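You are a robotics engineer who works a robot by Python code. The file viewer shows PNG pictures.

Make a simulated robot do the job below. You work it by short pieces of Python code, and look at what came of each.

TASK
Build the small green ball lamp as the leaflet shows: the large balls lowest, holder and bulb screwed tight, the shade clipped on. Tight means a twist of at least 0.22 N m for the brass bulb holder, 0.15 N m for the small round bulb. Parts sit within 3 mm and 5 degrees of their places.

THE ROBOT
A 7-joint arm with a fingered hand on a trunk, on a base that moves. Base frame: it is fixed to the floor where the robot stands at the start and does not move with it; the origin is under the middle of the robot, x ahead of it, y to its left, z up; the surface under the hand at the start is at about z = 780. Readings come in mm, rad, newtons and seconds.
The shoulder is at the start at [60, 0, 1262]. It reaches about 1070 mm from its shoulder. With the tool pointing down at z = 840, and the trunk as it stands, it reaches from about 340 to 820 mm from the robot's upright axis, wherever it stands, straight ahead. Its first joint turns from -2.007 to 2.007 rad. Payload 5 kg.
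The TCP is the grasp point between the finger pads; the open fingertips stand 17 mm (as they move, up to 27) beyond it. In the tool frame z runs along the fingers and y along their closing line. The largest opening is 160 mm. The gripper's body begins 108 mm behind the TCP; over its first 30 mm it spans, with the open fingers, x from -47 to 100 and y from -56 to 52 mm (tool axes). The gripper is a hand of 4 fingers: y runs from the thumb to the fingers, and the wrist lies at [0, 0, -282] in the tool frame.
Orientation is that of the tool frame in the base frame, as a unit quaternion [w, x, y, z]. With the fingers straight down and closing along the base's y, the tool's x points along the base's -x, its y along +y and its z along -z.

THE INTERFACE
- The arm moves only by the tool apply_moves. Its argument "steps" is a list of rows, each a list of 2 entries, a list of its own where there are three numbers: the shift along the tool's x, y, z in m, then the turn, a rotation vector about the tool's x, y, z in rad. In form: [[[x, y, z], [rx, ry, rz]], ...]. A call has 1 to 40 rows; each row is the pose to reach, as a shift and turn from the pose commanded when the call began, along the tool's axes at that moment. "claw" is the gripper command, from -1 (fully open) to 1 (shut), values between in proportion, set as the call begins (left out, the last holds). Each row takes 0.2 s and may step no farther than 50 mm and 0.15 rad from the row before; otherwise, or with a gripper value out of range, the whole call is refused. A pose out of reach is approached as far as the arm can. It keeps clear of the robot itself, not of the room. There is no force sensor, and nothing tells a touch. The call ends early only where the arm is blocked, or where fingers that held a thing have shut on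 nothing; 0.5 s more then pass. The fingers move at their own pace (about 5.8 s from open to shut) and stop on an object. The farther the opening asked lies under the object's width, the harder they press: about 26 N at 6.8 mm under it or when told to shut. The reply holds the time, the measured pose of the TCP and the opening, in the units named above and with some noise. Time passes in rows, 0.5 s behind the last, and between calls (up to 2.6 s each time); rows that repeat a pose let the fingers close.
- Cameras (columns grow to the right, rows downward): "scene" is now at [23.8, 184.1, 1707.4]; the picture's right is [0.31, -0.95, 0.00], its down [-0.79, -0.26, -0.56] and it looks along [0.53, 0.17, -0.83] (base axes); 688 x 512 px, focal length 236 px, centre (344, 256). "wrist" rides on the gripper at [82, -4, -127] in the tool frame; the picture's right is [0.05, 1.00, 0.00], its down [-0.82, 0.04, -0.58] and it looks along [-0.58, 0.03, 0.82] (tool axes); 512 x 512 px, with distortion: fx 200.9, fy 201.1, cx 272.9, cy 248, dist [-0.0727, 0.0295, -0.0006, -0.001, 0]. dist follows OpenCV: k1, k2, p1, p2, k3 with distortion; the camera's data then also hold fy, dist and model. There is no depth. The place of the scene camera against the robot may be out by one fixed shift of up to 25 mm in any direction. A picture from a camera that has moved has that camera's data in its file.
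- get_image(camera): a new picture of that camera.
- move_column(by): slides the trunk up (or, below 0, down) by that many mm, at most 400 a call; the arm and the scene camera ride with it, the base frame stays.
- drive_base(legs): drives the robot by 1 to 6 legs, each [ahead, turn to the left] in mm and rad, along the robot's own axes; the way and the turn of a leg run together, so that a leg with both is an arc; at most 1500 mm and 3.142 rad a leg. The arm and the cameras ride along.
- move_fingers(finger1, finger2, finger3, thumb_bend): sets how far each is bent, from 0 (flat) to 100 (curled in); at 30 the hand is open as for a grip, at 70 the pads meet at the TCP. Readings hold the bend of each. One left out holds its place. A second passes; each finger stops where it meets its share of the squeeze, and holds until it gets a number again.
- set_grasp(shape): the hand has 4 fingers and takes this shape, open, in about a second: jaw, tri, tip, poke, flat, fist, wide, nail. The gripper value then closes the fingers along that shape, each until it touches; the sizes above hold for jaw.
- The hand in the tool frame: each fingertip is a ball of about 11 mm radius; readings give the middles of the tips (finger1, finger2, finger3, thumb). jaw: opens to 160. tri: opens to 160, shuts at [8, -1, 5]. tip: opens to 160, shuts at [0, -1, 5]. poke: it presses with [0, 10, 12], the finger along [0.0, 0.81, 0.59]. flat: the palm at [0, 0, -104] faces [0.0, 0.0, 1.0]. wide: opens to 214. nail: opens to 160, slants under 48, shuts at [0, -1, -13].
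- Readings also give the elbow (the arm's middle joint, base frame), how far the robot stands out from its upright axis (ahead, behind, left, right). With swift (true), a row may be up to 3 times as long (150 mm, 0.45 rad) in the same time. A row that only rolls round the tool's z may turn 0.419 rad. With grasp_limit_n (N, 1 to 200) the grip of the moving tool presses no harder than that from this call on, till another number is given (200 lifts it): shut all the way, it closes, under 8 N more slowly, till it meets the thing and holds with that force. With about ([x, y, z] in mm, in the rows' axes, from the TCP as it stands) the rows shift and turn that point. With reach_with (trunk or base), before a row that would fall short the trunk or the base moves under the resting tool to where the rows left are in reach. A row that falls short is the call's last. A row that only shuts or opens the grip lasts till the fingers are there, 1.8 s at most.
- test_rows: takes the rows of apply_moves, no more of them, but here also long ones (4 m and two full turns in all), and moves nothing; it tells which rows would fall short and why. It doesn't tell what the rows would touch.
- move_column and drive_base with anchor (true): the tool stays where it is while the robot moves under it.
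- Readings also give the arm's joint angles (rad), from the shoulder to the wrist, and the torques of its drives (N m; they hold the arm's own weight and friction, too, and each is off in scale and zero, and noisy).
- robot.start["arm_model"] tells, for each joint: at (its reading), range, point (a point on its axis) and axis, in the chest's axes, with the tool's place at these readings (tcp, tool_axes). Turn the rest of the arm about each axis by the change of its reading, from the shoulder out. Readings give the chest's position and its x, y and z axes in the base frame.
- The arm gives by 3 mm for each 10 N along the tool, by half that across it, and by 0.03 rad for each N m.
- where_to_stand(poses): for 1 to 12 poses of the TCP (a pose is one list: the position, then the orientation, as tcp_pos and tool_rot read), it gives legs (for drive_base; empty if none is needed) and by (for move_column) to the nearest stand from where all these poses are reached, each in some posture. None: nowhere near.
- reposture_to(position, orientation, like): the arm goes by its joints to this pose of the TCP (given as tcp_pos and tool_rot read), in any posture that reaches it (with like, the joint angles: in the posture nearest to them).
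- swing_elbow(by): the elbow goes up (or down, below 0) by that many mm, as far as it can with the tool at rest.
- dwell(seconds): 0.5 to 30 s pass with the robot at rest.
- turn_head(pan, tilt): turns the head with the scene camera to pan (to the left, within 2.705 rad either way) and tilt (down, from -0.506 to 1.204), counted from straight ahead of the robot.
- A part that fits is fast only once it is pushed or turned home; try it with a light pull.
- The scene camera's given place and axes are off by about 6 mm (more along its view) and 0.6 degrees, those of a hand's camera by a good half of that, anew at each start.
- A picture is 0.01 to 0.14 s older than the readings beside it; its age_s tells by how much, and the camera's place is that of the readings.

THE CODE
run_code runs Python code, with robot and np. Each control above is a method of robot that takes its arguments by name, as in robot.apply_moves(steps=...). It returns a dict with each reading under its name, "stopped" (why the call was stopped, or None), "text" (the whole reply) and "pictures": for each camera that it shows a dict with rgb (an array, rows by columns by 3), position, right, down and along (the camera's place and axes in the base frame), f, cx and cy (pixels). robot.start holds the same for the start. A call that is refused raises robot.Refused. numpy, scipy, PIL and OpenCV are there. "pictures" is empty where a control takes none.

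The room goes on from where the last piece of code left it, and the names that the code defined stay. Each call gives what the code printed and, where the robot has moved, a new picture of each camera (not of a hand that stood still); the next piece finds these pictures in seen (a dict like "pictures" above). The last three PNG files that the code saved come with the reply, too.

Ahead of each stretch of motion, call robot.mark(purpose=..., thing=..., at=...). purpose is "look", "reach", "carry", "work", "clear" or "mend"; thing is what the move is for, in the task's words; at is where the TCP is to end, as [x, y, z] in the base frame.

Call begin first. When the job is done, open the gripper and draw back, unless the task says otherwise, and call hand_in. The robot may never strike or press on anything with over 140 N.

Request:
begin()

```text
The code runs in /workdir/runs/start0.
t: 0.0
tcp_pos: [499.2, -168.9, 1050.2]
tool_rot: [0.001, 0.0, 1.0, 0.0]
finger_gap: 160.1
shape: jaw
bend: [30.0, 30.0, 30.0, 30.0]
fingertips: [[30.5, 90.1, 7.4], [0.2, 89.2, 7.0], [-29.8, 90.0, 7.4], [-0.2, -91.4, 3.9]]
joint angles: [0.297, 0.394, -0.084, 2.037, -0.166, 0.829, -2.199]
joint torques: [1.33, -30.76, 1.23, -5.52, -0.01, 0.0, 0.03]
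elbow: [237.7, -58.1, 1604.1]
trunk travel left (down, up): [-871.0, 119.0]
robot x, y, heading: [-1.5, -2.4, 0.005]
stands out: [565.0, 302.0, 345.0, 345.0]
chest position: [0.4, -0.8, 1261.2]
chest axes: [[1.0, 0.0, 0.0], [0.0, 1.0, 0.0], [0.0, 0.0, 1.0]]
head pan, tilt: [0.318, 0.981]
at 0 s; pictures: scene, wrist
```

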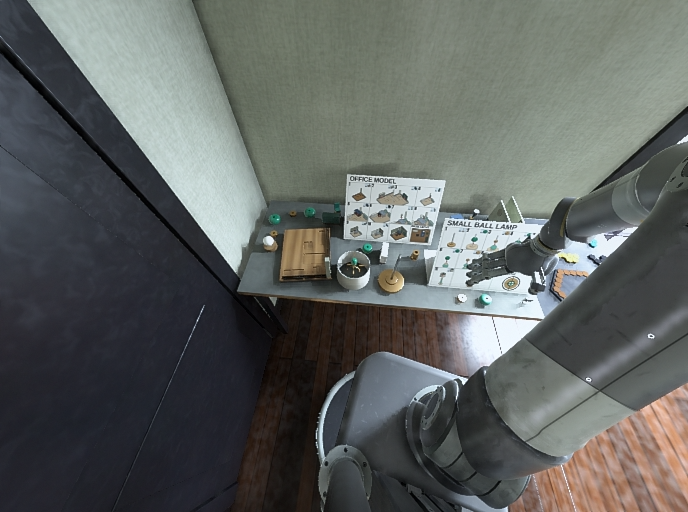

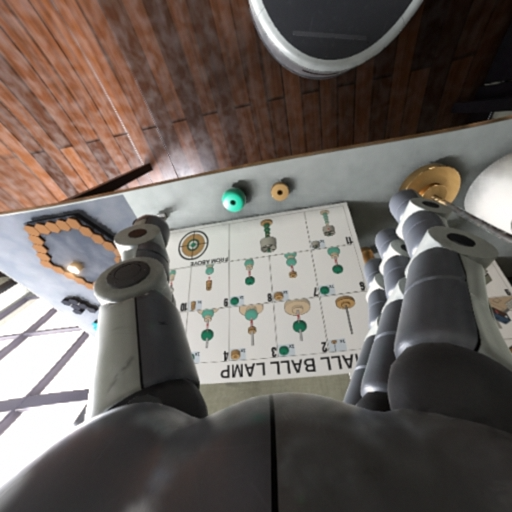

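```python
import numpy as np, cv2, os
from PIL import Image
print(os.getcwd(), os.listdir('.'))
print(robot.start.keys())
print(robot.start['arm_model'])
for k,v in robot.start['pictures'].items():
    print(k,{a:(b if a!='rgb' else b.shape) for a,b in v.items()})
def crop(p,box,s,name,rot=0):
    rgb=p['rgb'] if isinstance(p,dict) else p
    im=Image.fromarray(np.asarray(rgb).astype(np.uint8)).crop(box)
    im=im.resize((int(im.width*s),int(im.height*s)),Image.BICUBIC)
    if rot: im=im.rotate(rot,expand=True)
    im.save(name)
P=robot.start['pictures']
crop(P['scene'],(230,160,450,320),6,'a.png')
crop(P['scene'],(410,170,630,330),6,'b.png')
crop(P['wrist'],(150,170,400,400),5,'c.png',180)
```

```text
/workdir/runs/start0 ['now.json', '.link', '.new', '.mark', '.shown', 'printed.txt', 'pics']
dict_keys(['stopped', 'text', 't', 'tcp_pos', 'tool_rot', 'finger_gap', 'shape', 'bend', 'fingertips', 'joint angles', 'joint torques', 'elbow', 'trunk travel left (down, up)', 'robot x, y, heading', 'stands out', 'chest position', 'chest axes', 'head pan, tilt', 'pictures', 'arm_model'])
{'at': [0.29688, 0.39427, -0.08343, 2.03662, -0.16616, 0.82886, -2.19929], 'range': [[-1.95477, 1.95477], [-0.31416, 2.70526], [-2.56563, 2.56563], [0.03491, 2.56563], [-2.86234, 2.86234], [-2.86234, 2.86234], [-3.00197, 3.00197]], 'point': [[59.9, 0.0, -99.9], [59.9, 0.0, 0.1], [102.6, -13.1, 107.2], [235.9, -57.3, 342.1], [339.4, -100.3, 272.8], [499.6, -170.1, 70.5], [499.7, -170.1, 0.5]], 'axis': [[0.0, 0.0, -1.0], [0.2925, 0.9563, 0.0], [0.3673, -0.1124, 0.9233], [0.3651, 0.9304, -0.032], [0.5994, -0.2612, -0.7567], [0.5096, 0.7008, -0.4993], [0.0007, 0.0008, -1.0]], 'slides': [False, False, False, False, False, False, False], 'tcp': [499.8, -169.9, -211.2], 'tool_axes': [[-1.0, 0.0001, -0.0007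], [0.0001, 1.0, 0.0008], [0.0007, 0.0008, -1.0]]}
scene {'position': array([  23.8,  184.1, 1707.4]), 'right': array([ 0.3127, -0.9498,  0.    ]), 'down': array([-0.789 , -0.2598, -0.5568]), 'along': array([ 0.5289,  0.1741, -0.8306]), 'f': 235.9, 'cx': 344.0, 'cy': 256.0, 'age_s': 0.036, 'rgb': (512, 688, 3)}
wrist {'position': array([ 417. , -173.6, 1178.1]), 'right': array([-0.0513,  0.9987,  0.0013]), 'down': array([0.8155, 0.0412, 0.5773]), 'along': array([ 0.5765,  0.0306, -0.8165]), 'f': 200.9, 'cx': 272.9, 'cy': 248.0, 'fy': 201.1, 'dist': array([-0.0727,  0.0295, -0.0006, -0.001 ,  0.    ]), 'model': 'radial', 'age_s': 0.042, 'rgb': (512, 512, 3)}
at 0 s; pictures: a.png, b.png, c.png
```

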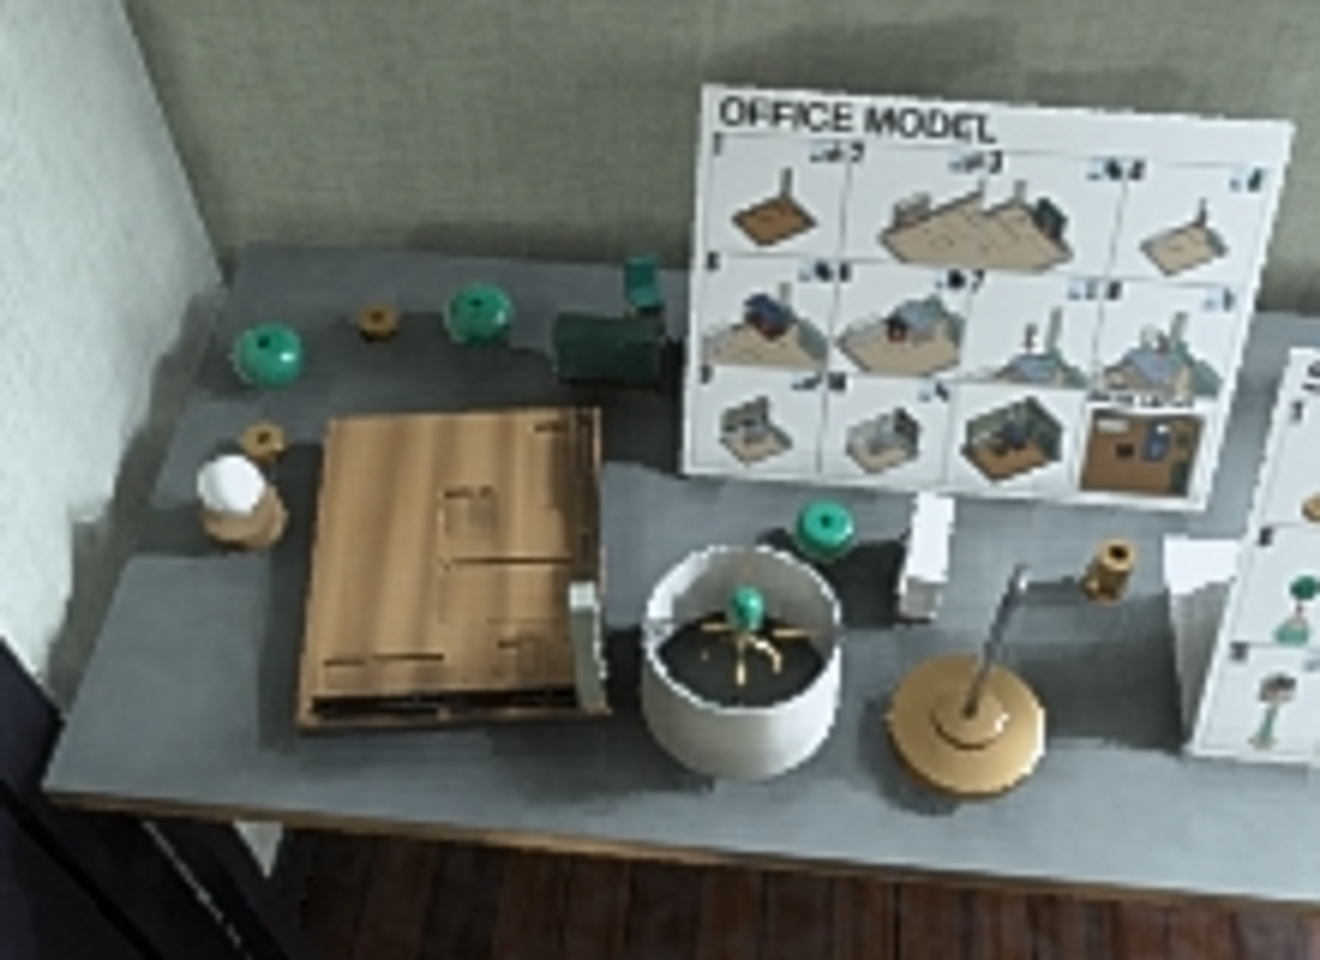

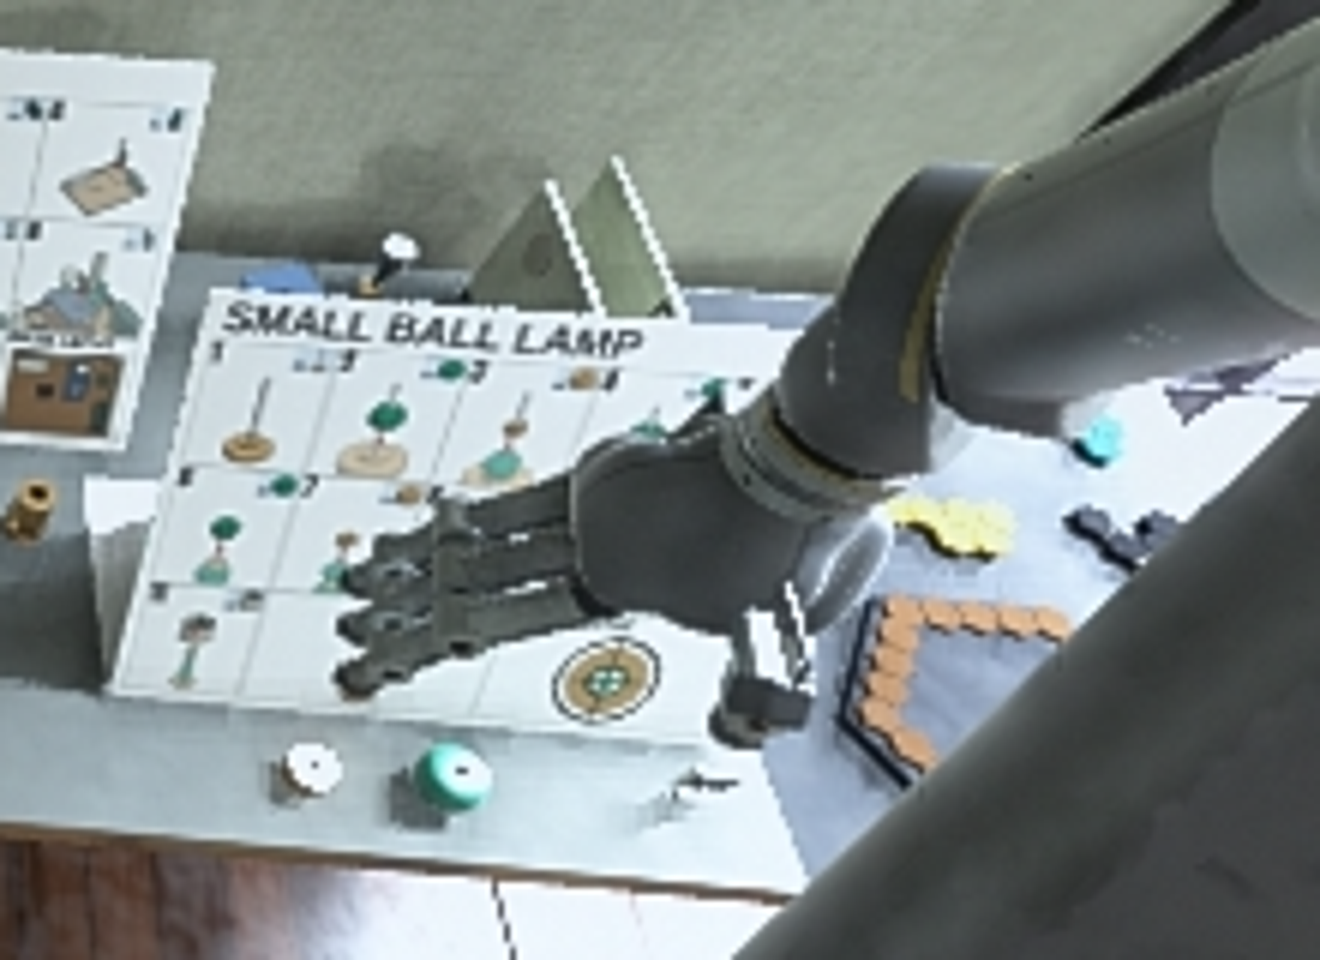

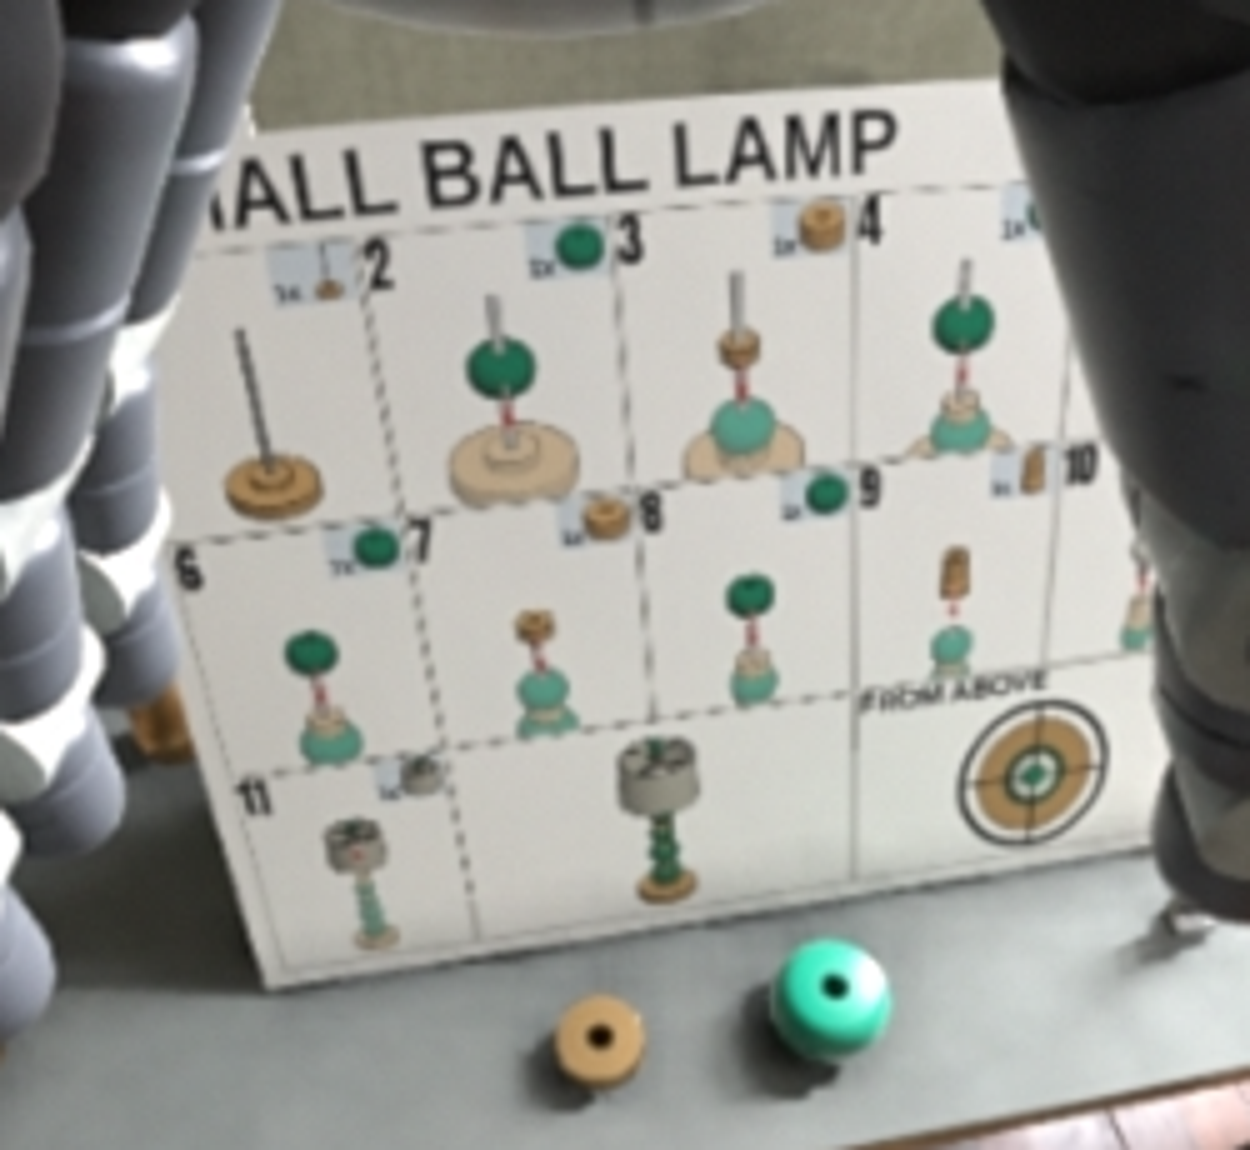

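```python
from scipy.spatial.transform import Rotation as Rot, Slerp
from scipy.optimize import least_squares
np.set_printoptions(precision=3,suppress=True,linewidth=160)
def avg(cam,n=6):
    ps=[robot.get_image(camera=cam) for i in range(n)]
    p=dict(ps[-1]['pictures'][cam])
    p['rgb']=np.mean([q['pictures'][cam]['rgb'].astype(float) for q in ps],0)
    for k in ['position','right','down','along']:
        p[k]=np.mean([q['pictures'][cam][k] for q in ps],0)
    p['r']=ps[-1]
    return p
def K(p): return np.array([[p['f'],0,p['cx']],[0,p.get('fy',p['f']),p['cy']],[0,0,1.]])
def ray(p,u,v):
    d=p.get('dist',None)
    if d is None: x,y=(u-p['cx'])/p['f'],(v-p['cy'])/p['f']
    else:
        x,y=cv2.undistortPointsIter(np.array([[[u,v]]],float),K(p),np.array(d,float),None,None,(3,100,1e-9))[0,0]
    r=x*p['right']+y*p['down']+p['along']
    return r/np.linalg.norm(r)
def onz(p,u,v,z):
    r=ray(p,u,v); return p['position']+r*(z-p['position'][2])/r[2]
def proj(p,X):
    X=np.atleast_2d(np.array(X,float))-p['position']
    c=np.stack([X@p['right'],X@p['down'],X@p['along']],1)
    d=p.get('dist',np.zeros(5))
    return cv2.projectPoints(c,np.zeros(3),np.zeros(3),K(p),np.array(d,float))[0][:,0]
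r=robot.get_image(camera='scene'); print(r['text']); print(r.keys())
S0=avg('scene',8); W0=avg('wrist',8)
print(S0['r']['text'])
crop(S0,(250,195,340,265),14,'a.png')
crop(S0,(330,230,430,305),13,'b.png')
crop(W0,(160,190,380,380),6,'c.png',180)
for n,(u,v,z) in dict(b1=(274.7,219.2,800),b2=(310,212.5,800),b3=(367.7,248.3,800),b4=(485.5,299.5,800),s1=(293,213.7,790),s2=(274,233.5,790),s3=(462,298.5,795),bulb=(268.5,241,850),holder=(415,255,800),base=(391.5,280.5,795),shade=(354,261,880)).items():
    print(n,onz(S0,u,v,z))
print(onz(W0,233.8,200,800),onz(W0,280,192,795))
for u,v in [(237,292),(271,201),(450,310),(543,319)]: print(onz(S0,u,v,780))
```

```text
taken
dict_keys(['stopped', 'text', 'taken', 'pictures'])
taken
b1 [707.176 786.377 800.   ]
b2 [808.285 631.49  800.   ]
b3 [678.382 281.446 800.   ]
b4 [ 578.946 -247.13   800.   ]
s1 [780.528 718.936 790.   ]
s2 [627.183 751.323 790.   ]
s3 [ 556.167 -156.79   795.   ]
bulb [540.259 717.395 850.   ]
holder [710.025  62.858 800.   ]
base [547.48  138.779 795.   ]
shade [539.875 310.145 880.   ]
[ 571.651 -242.759  800.   ] [ 552.685 -152.201  795.   ]
[293.903 756.668 780.   ]
[839.119 883.626 780.   ]
[ 496.958 -118.068  780.   ]
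[ 574.932 -475.5    780.   ]
at 0 s; pictures: a.png, b.png, c.png
```

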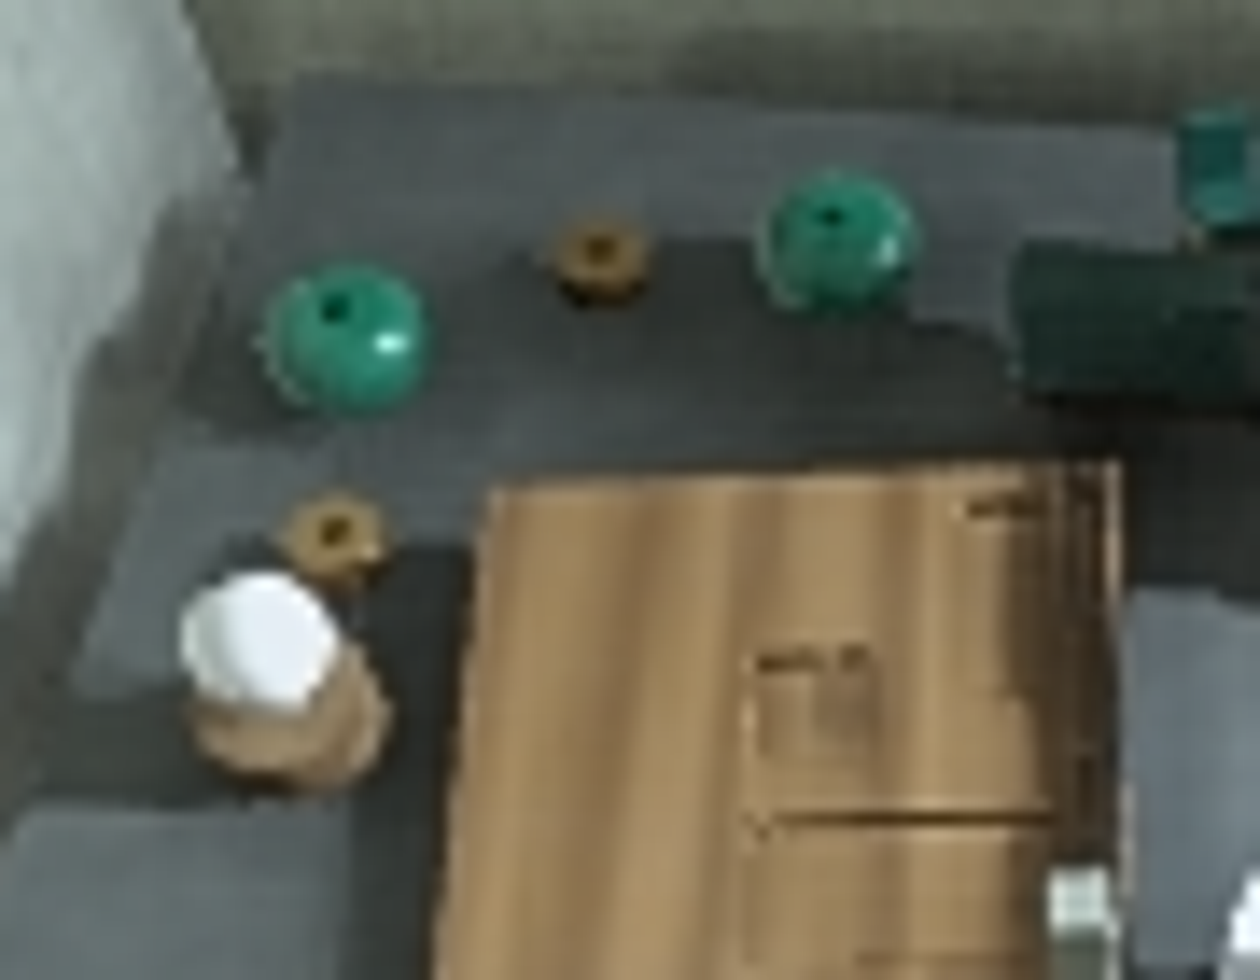

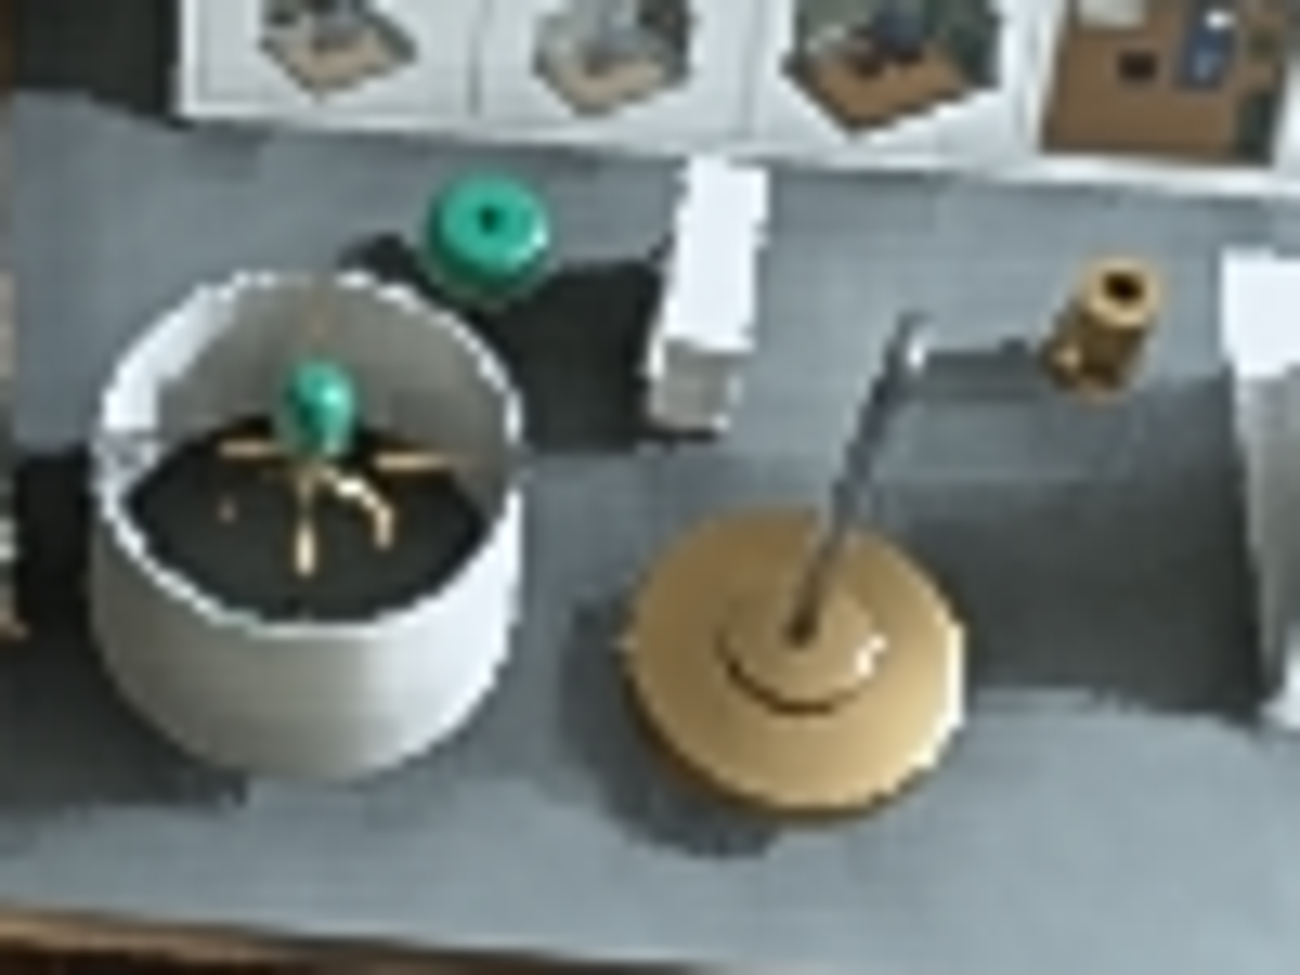

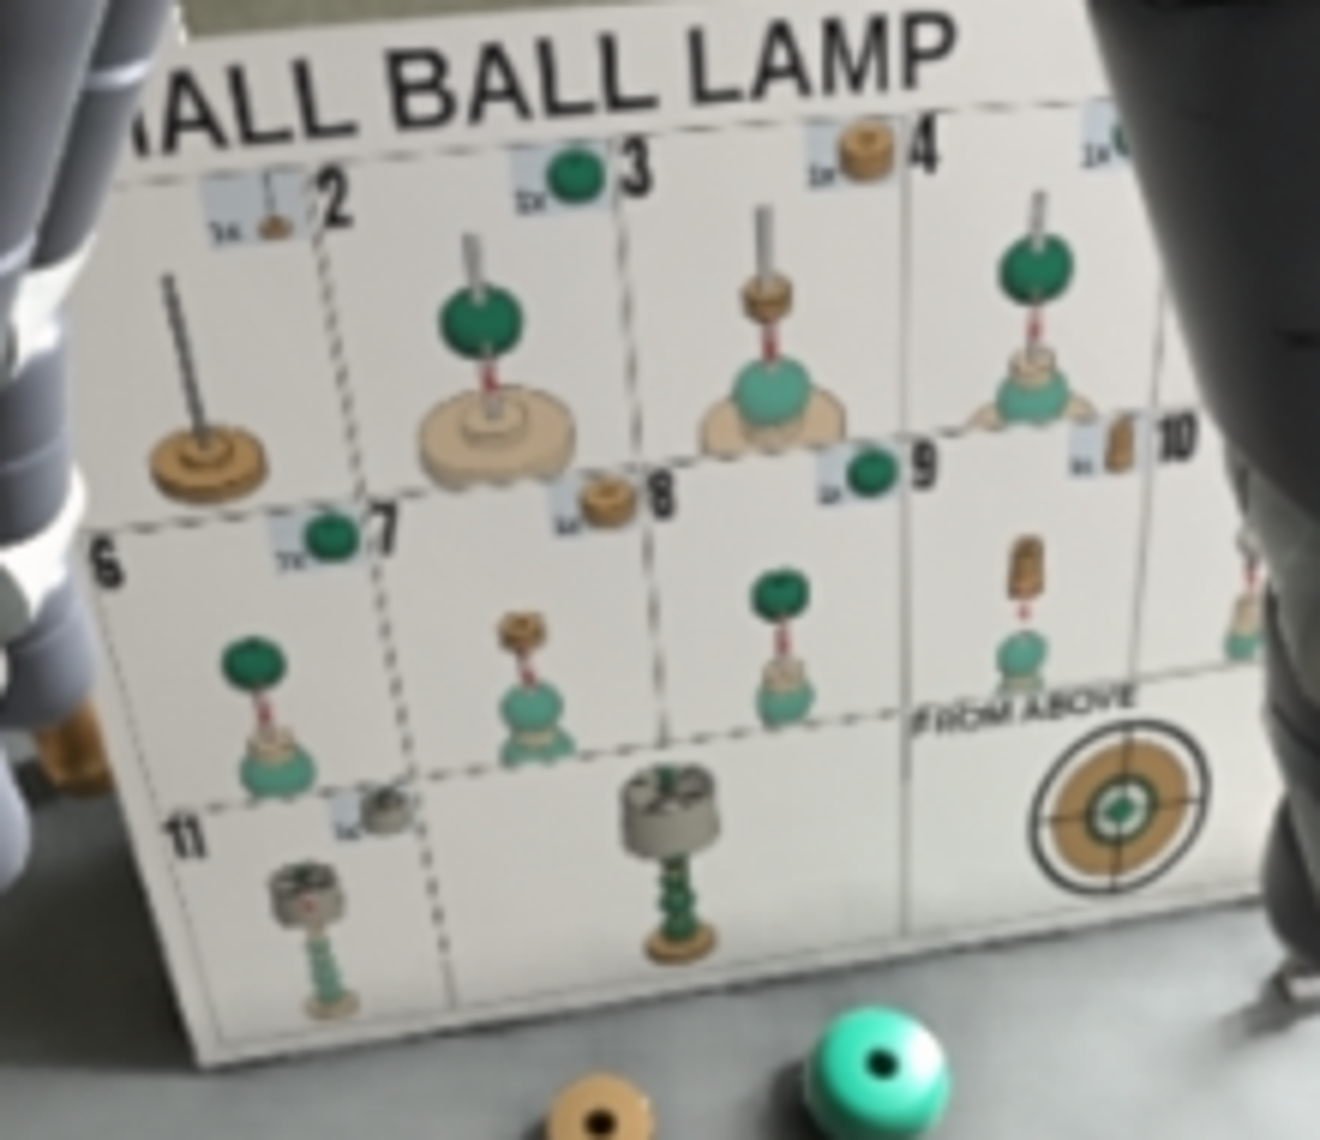

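```python
ang=np.radians(12.8); A_=np.array([np.cos(ang),np.sin(ang),0]); L_=np.array([-np.sin(ang),np.cos(ang),0])
def al(X): return np.array([X@A_,X@L_,X[2]])
for u,v in [(273,338),(232,500),(255,400)]: print('floor wall',al(onz(S0,u,v,0)))
for u,v in [(320,430),(335,385),(350,374),(317,450)]: print('robot base',onz(S0,u,v,250))
for z in [1000,1030,1060,1090]: print('rod top',onz(S0,399.9,254.1,z))
for z in [795,805,815]: print('rod foot',onz(S0,391.0,278.3,z))
for i in range(4):
    p=robot.get_image(camera='wrist')['pictures']['wrist']; print(p['position'],p['along'],p['right'])
print(open('now.json').read()[:1500]); print(os.listdir('pics')[:10])
print([m for m in dir(robot) if not m.startswith('_')])
crop(S0,(300,180,390,290),10,'a.png')
crop(S0,(0,0,688,512),2,'b.png')
crop(W0,(210,175,300,225),14,'c.png',180)
```

```text
floor wall [461.498 715.921   0.   ]
floor wall [-355.881  713.216    0.   ]
floor wall [ 84.243 728.888   0.   ]
robot base [-75.858 276.973 250.   ]
robot base [133.594 271.752 250.   ]
robot base [210.635 210.364 250.   ]
robot base [-152.366  262.32   250.   ]
rod top [ 545.588  142.247 1000.   ]
rod top [ 523.459  144.022 1030.   ]
rod top [ 501.331  145.797 1060.   ]
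rod top [ 479.202  147.572 1090.   ]
rod foot [557.475 143.095 795.   ]
rod foot [551.626 143.544 805.   ]
rod foot [545.777 143.994 815.   ]
[ 417.  -173.6 1178.1] [ 0.577  0.031 -0.817] [-0.051  0.999  0.001]
[ 417.  -173.6 1178.1] [ 0.577  0.031 -0.817] [-0.051  0.999  0.001]
[ 417.  -173.6 1178.1] [ 0.577  0.031 -0.817] [-0.051  0.999  0.001]
[ 417.  -173.6 1178.1] [ 0.577  0.031 -0.817] [-0.051  0.999  0.001]
{"scene": "pics/001_scene", "wrist": "pics/001_wrist"}
['001_scene.png', '016_wrist.json', '009_scene.png', '020_wrist.png', '000_scene.png', '010_scene.png', '006_scene.png', '009_scene.json', '002_scene.png', '007_scene.png']
['Refused', 'start']
at 0 s; pictures: a.png, b.png, c.png
```

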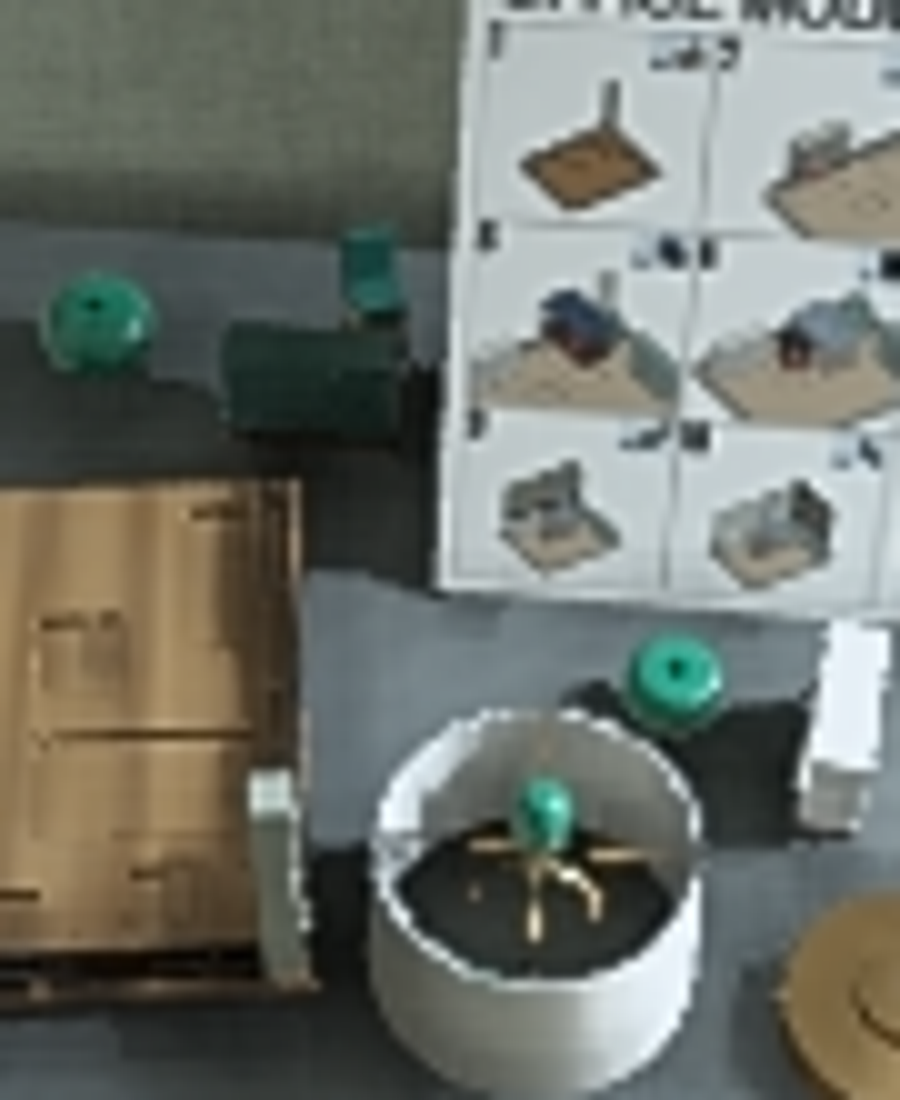

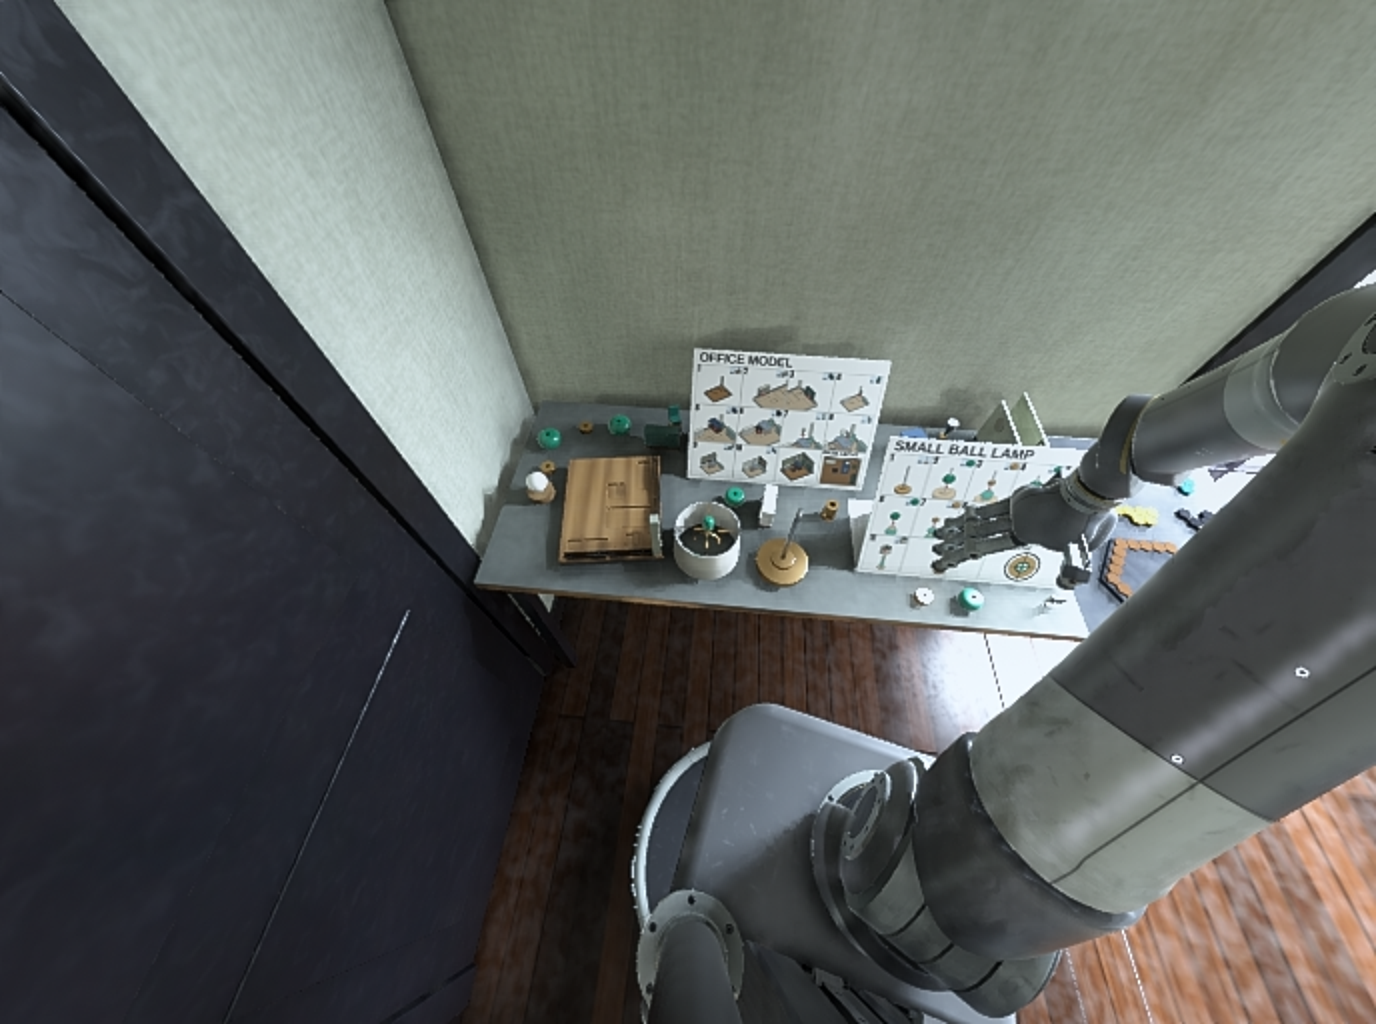

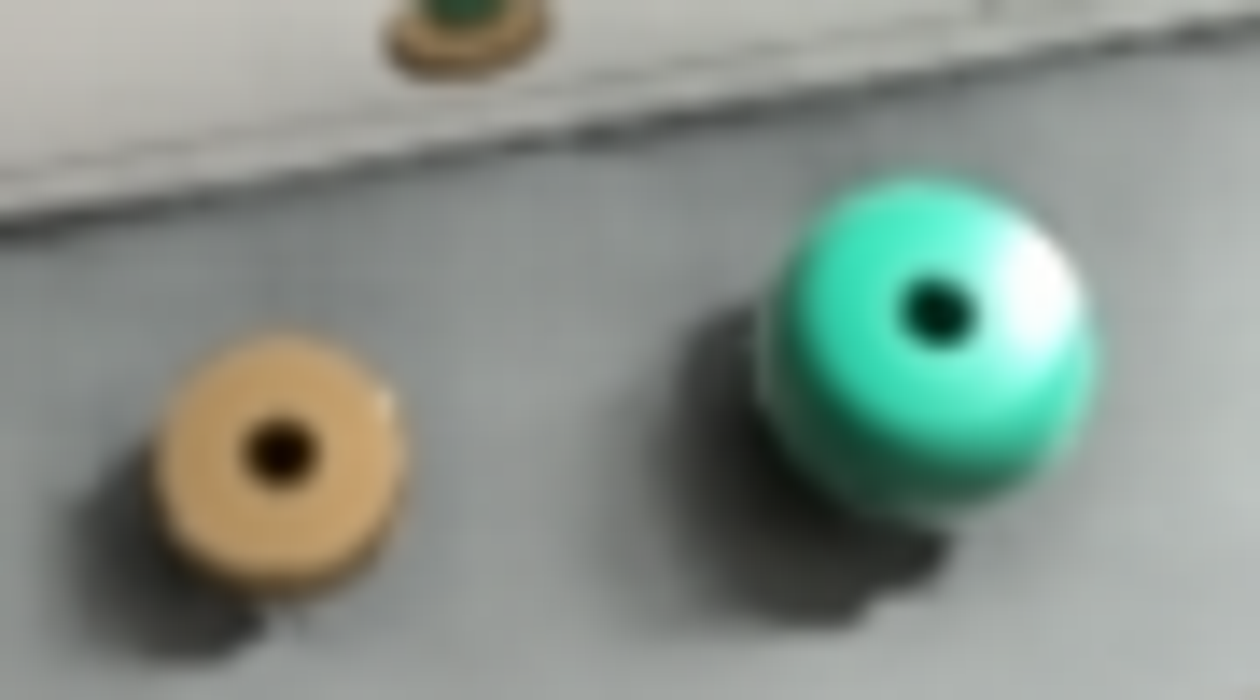

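```python
LOG=[]
def q2R(q): return Rot.from_quat([q[1],q[2],q[3],q[0]]).as_matrix()
def R2q(R):
    q=Rot.from_matrix(R).as_quat(); return [q[3],q[0],q[1],q[2]]
def Ryt(yaw,tilt):
    t=np.radians(tilt)
    R=np.array([[np.cos(t),0,np.sin(t)],[0,-1,0],[np.sin(t),0,-np.cos(t)]])
    return Rot.from_euler('z',yaw,degrees=True).as_matrix()@R
def camR(p): 
    M=np.stack([p['right'],p['down'],p['along']],1); U,_,V=np.linalg.svd(M); return U@V
def show(r,keys=('t','stopped','tcp_pos','tool_rot','finger_gap','bend','fingertips','joint angles','joint torques')):
    for k in keys: print(k,':',r.get(k))
def log(r):
    global last
    last=r
    p=r['pictures'].get('wrist') if r.get('pictures') else None
    if p is None: p=robot.get_image(camera='wrist')['pictures']['wrist']
    LOG.append((r,p)); return r
log(robot.start)
robot.mark(purpose='reach',thing='large ball',at=[707,786,808])
r=log(robot.drive_base(legs=[[0,1.08],[190,0],[0,-1.05]],anchor=True))
print(r['text'])
for r_,p in LOG:
    R=q2R(r_['tool_rot']); print(R.T@(p['position']-r_['tcp_pos']), Rot.from_matrix(R.T@camR(p)).as_rotvec())
```

```text
t: 22.1
tcp_pos: [493.4, -177.9, 1051.0]
tool_rot: [0.0, 0.011, 1.0, -0.002]
finger_gap: 160.1
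shape: jaw
bend: [30.0, 30.0, 30.0, 30.0]
fingertips: [[29.9, 90.1, 5.9], [0.8, 89.6, 5.9], [-30.3, 91.1, 6.0], [-0.2, -91.4, 3.9]]
joint angles: [0.724, 0.438, -0.115, 1.969, -0.157, 0.859, -2.623]
joint torques: [1.28, -32.84, 0.8, -5.42, -0.03, -0.06, 0.08]
elbow: [295.4, 43.2, 1594.3]
trunk travel left (down, up): [-872.0, 118.0]
robot x, y, heading: [83.4, 167.8, 0.031]
stands out: [460.0, 302.0, 345.0, 470.0]
chest position: [88.0, 170.9, 1262.8]
chest axes: [[0.9995, 0.0316, -0.0001], [-0.0316, 0.9995, -0.0001], [0.0001, 0.0001, 1.0]]
head pan, tilt: [0.318, 0.981]
[  81.944   -4.7   -128.064] [-0.49  -0.464  1.468]
[  81.702   -5.609 -127.682] [-0.493 -0.464  1.465]
at 22 s; pictures: scene, wrist
```

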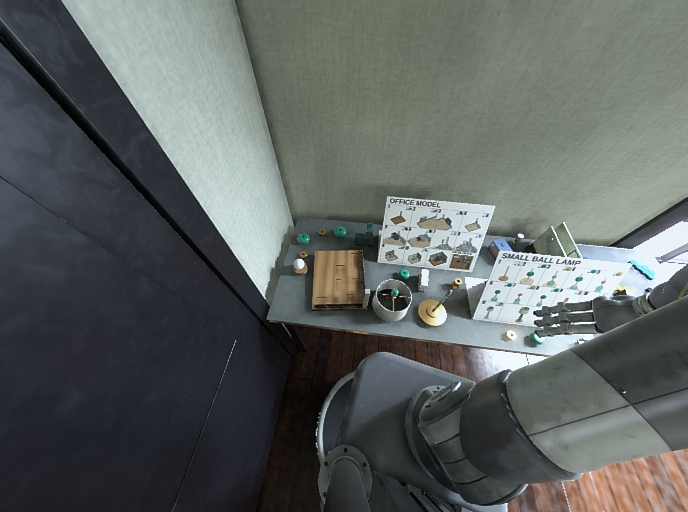

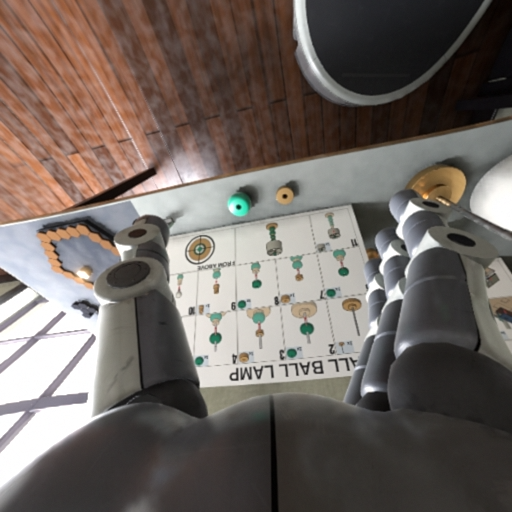

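```python
S1=avg('scene',6); W1=avg('wrist',4)
print(S1['position'])
crop(S1,(280,210,390,320),11,'a.png')
crop(S1,(365,240,485,335),11,'b.png')
crop(S1,(465,250,635,350),8,'c.png')
def tri(obs):
    A=np.zeros((3,3)); b=np.zeros(3)
    for p,u,v in obs:
        d=ray(p,u,v); M=np.eye(3)-np.outer(d,d); A+=M; b+=M@p['position']
    X=np.linalg.solve(A,b)
    return X,np.array([proj(p,X)[0]-[u,v] for p,u,v in obs]).ravel()
```

```text
[ 104.5  355.3 1707.9]
at 22 s; pictures: a.png, b.png, c.png
```

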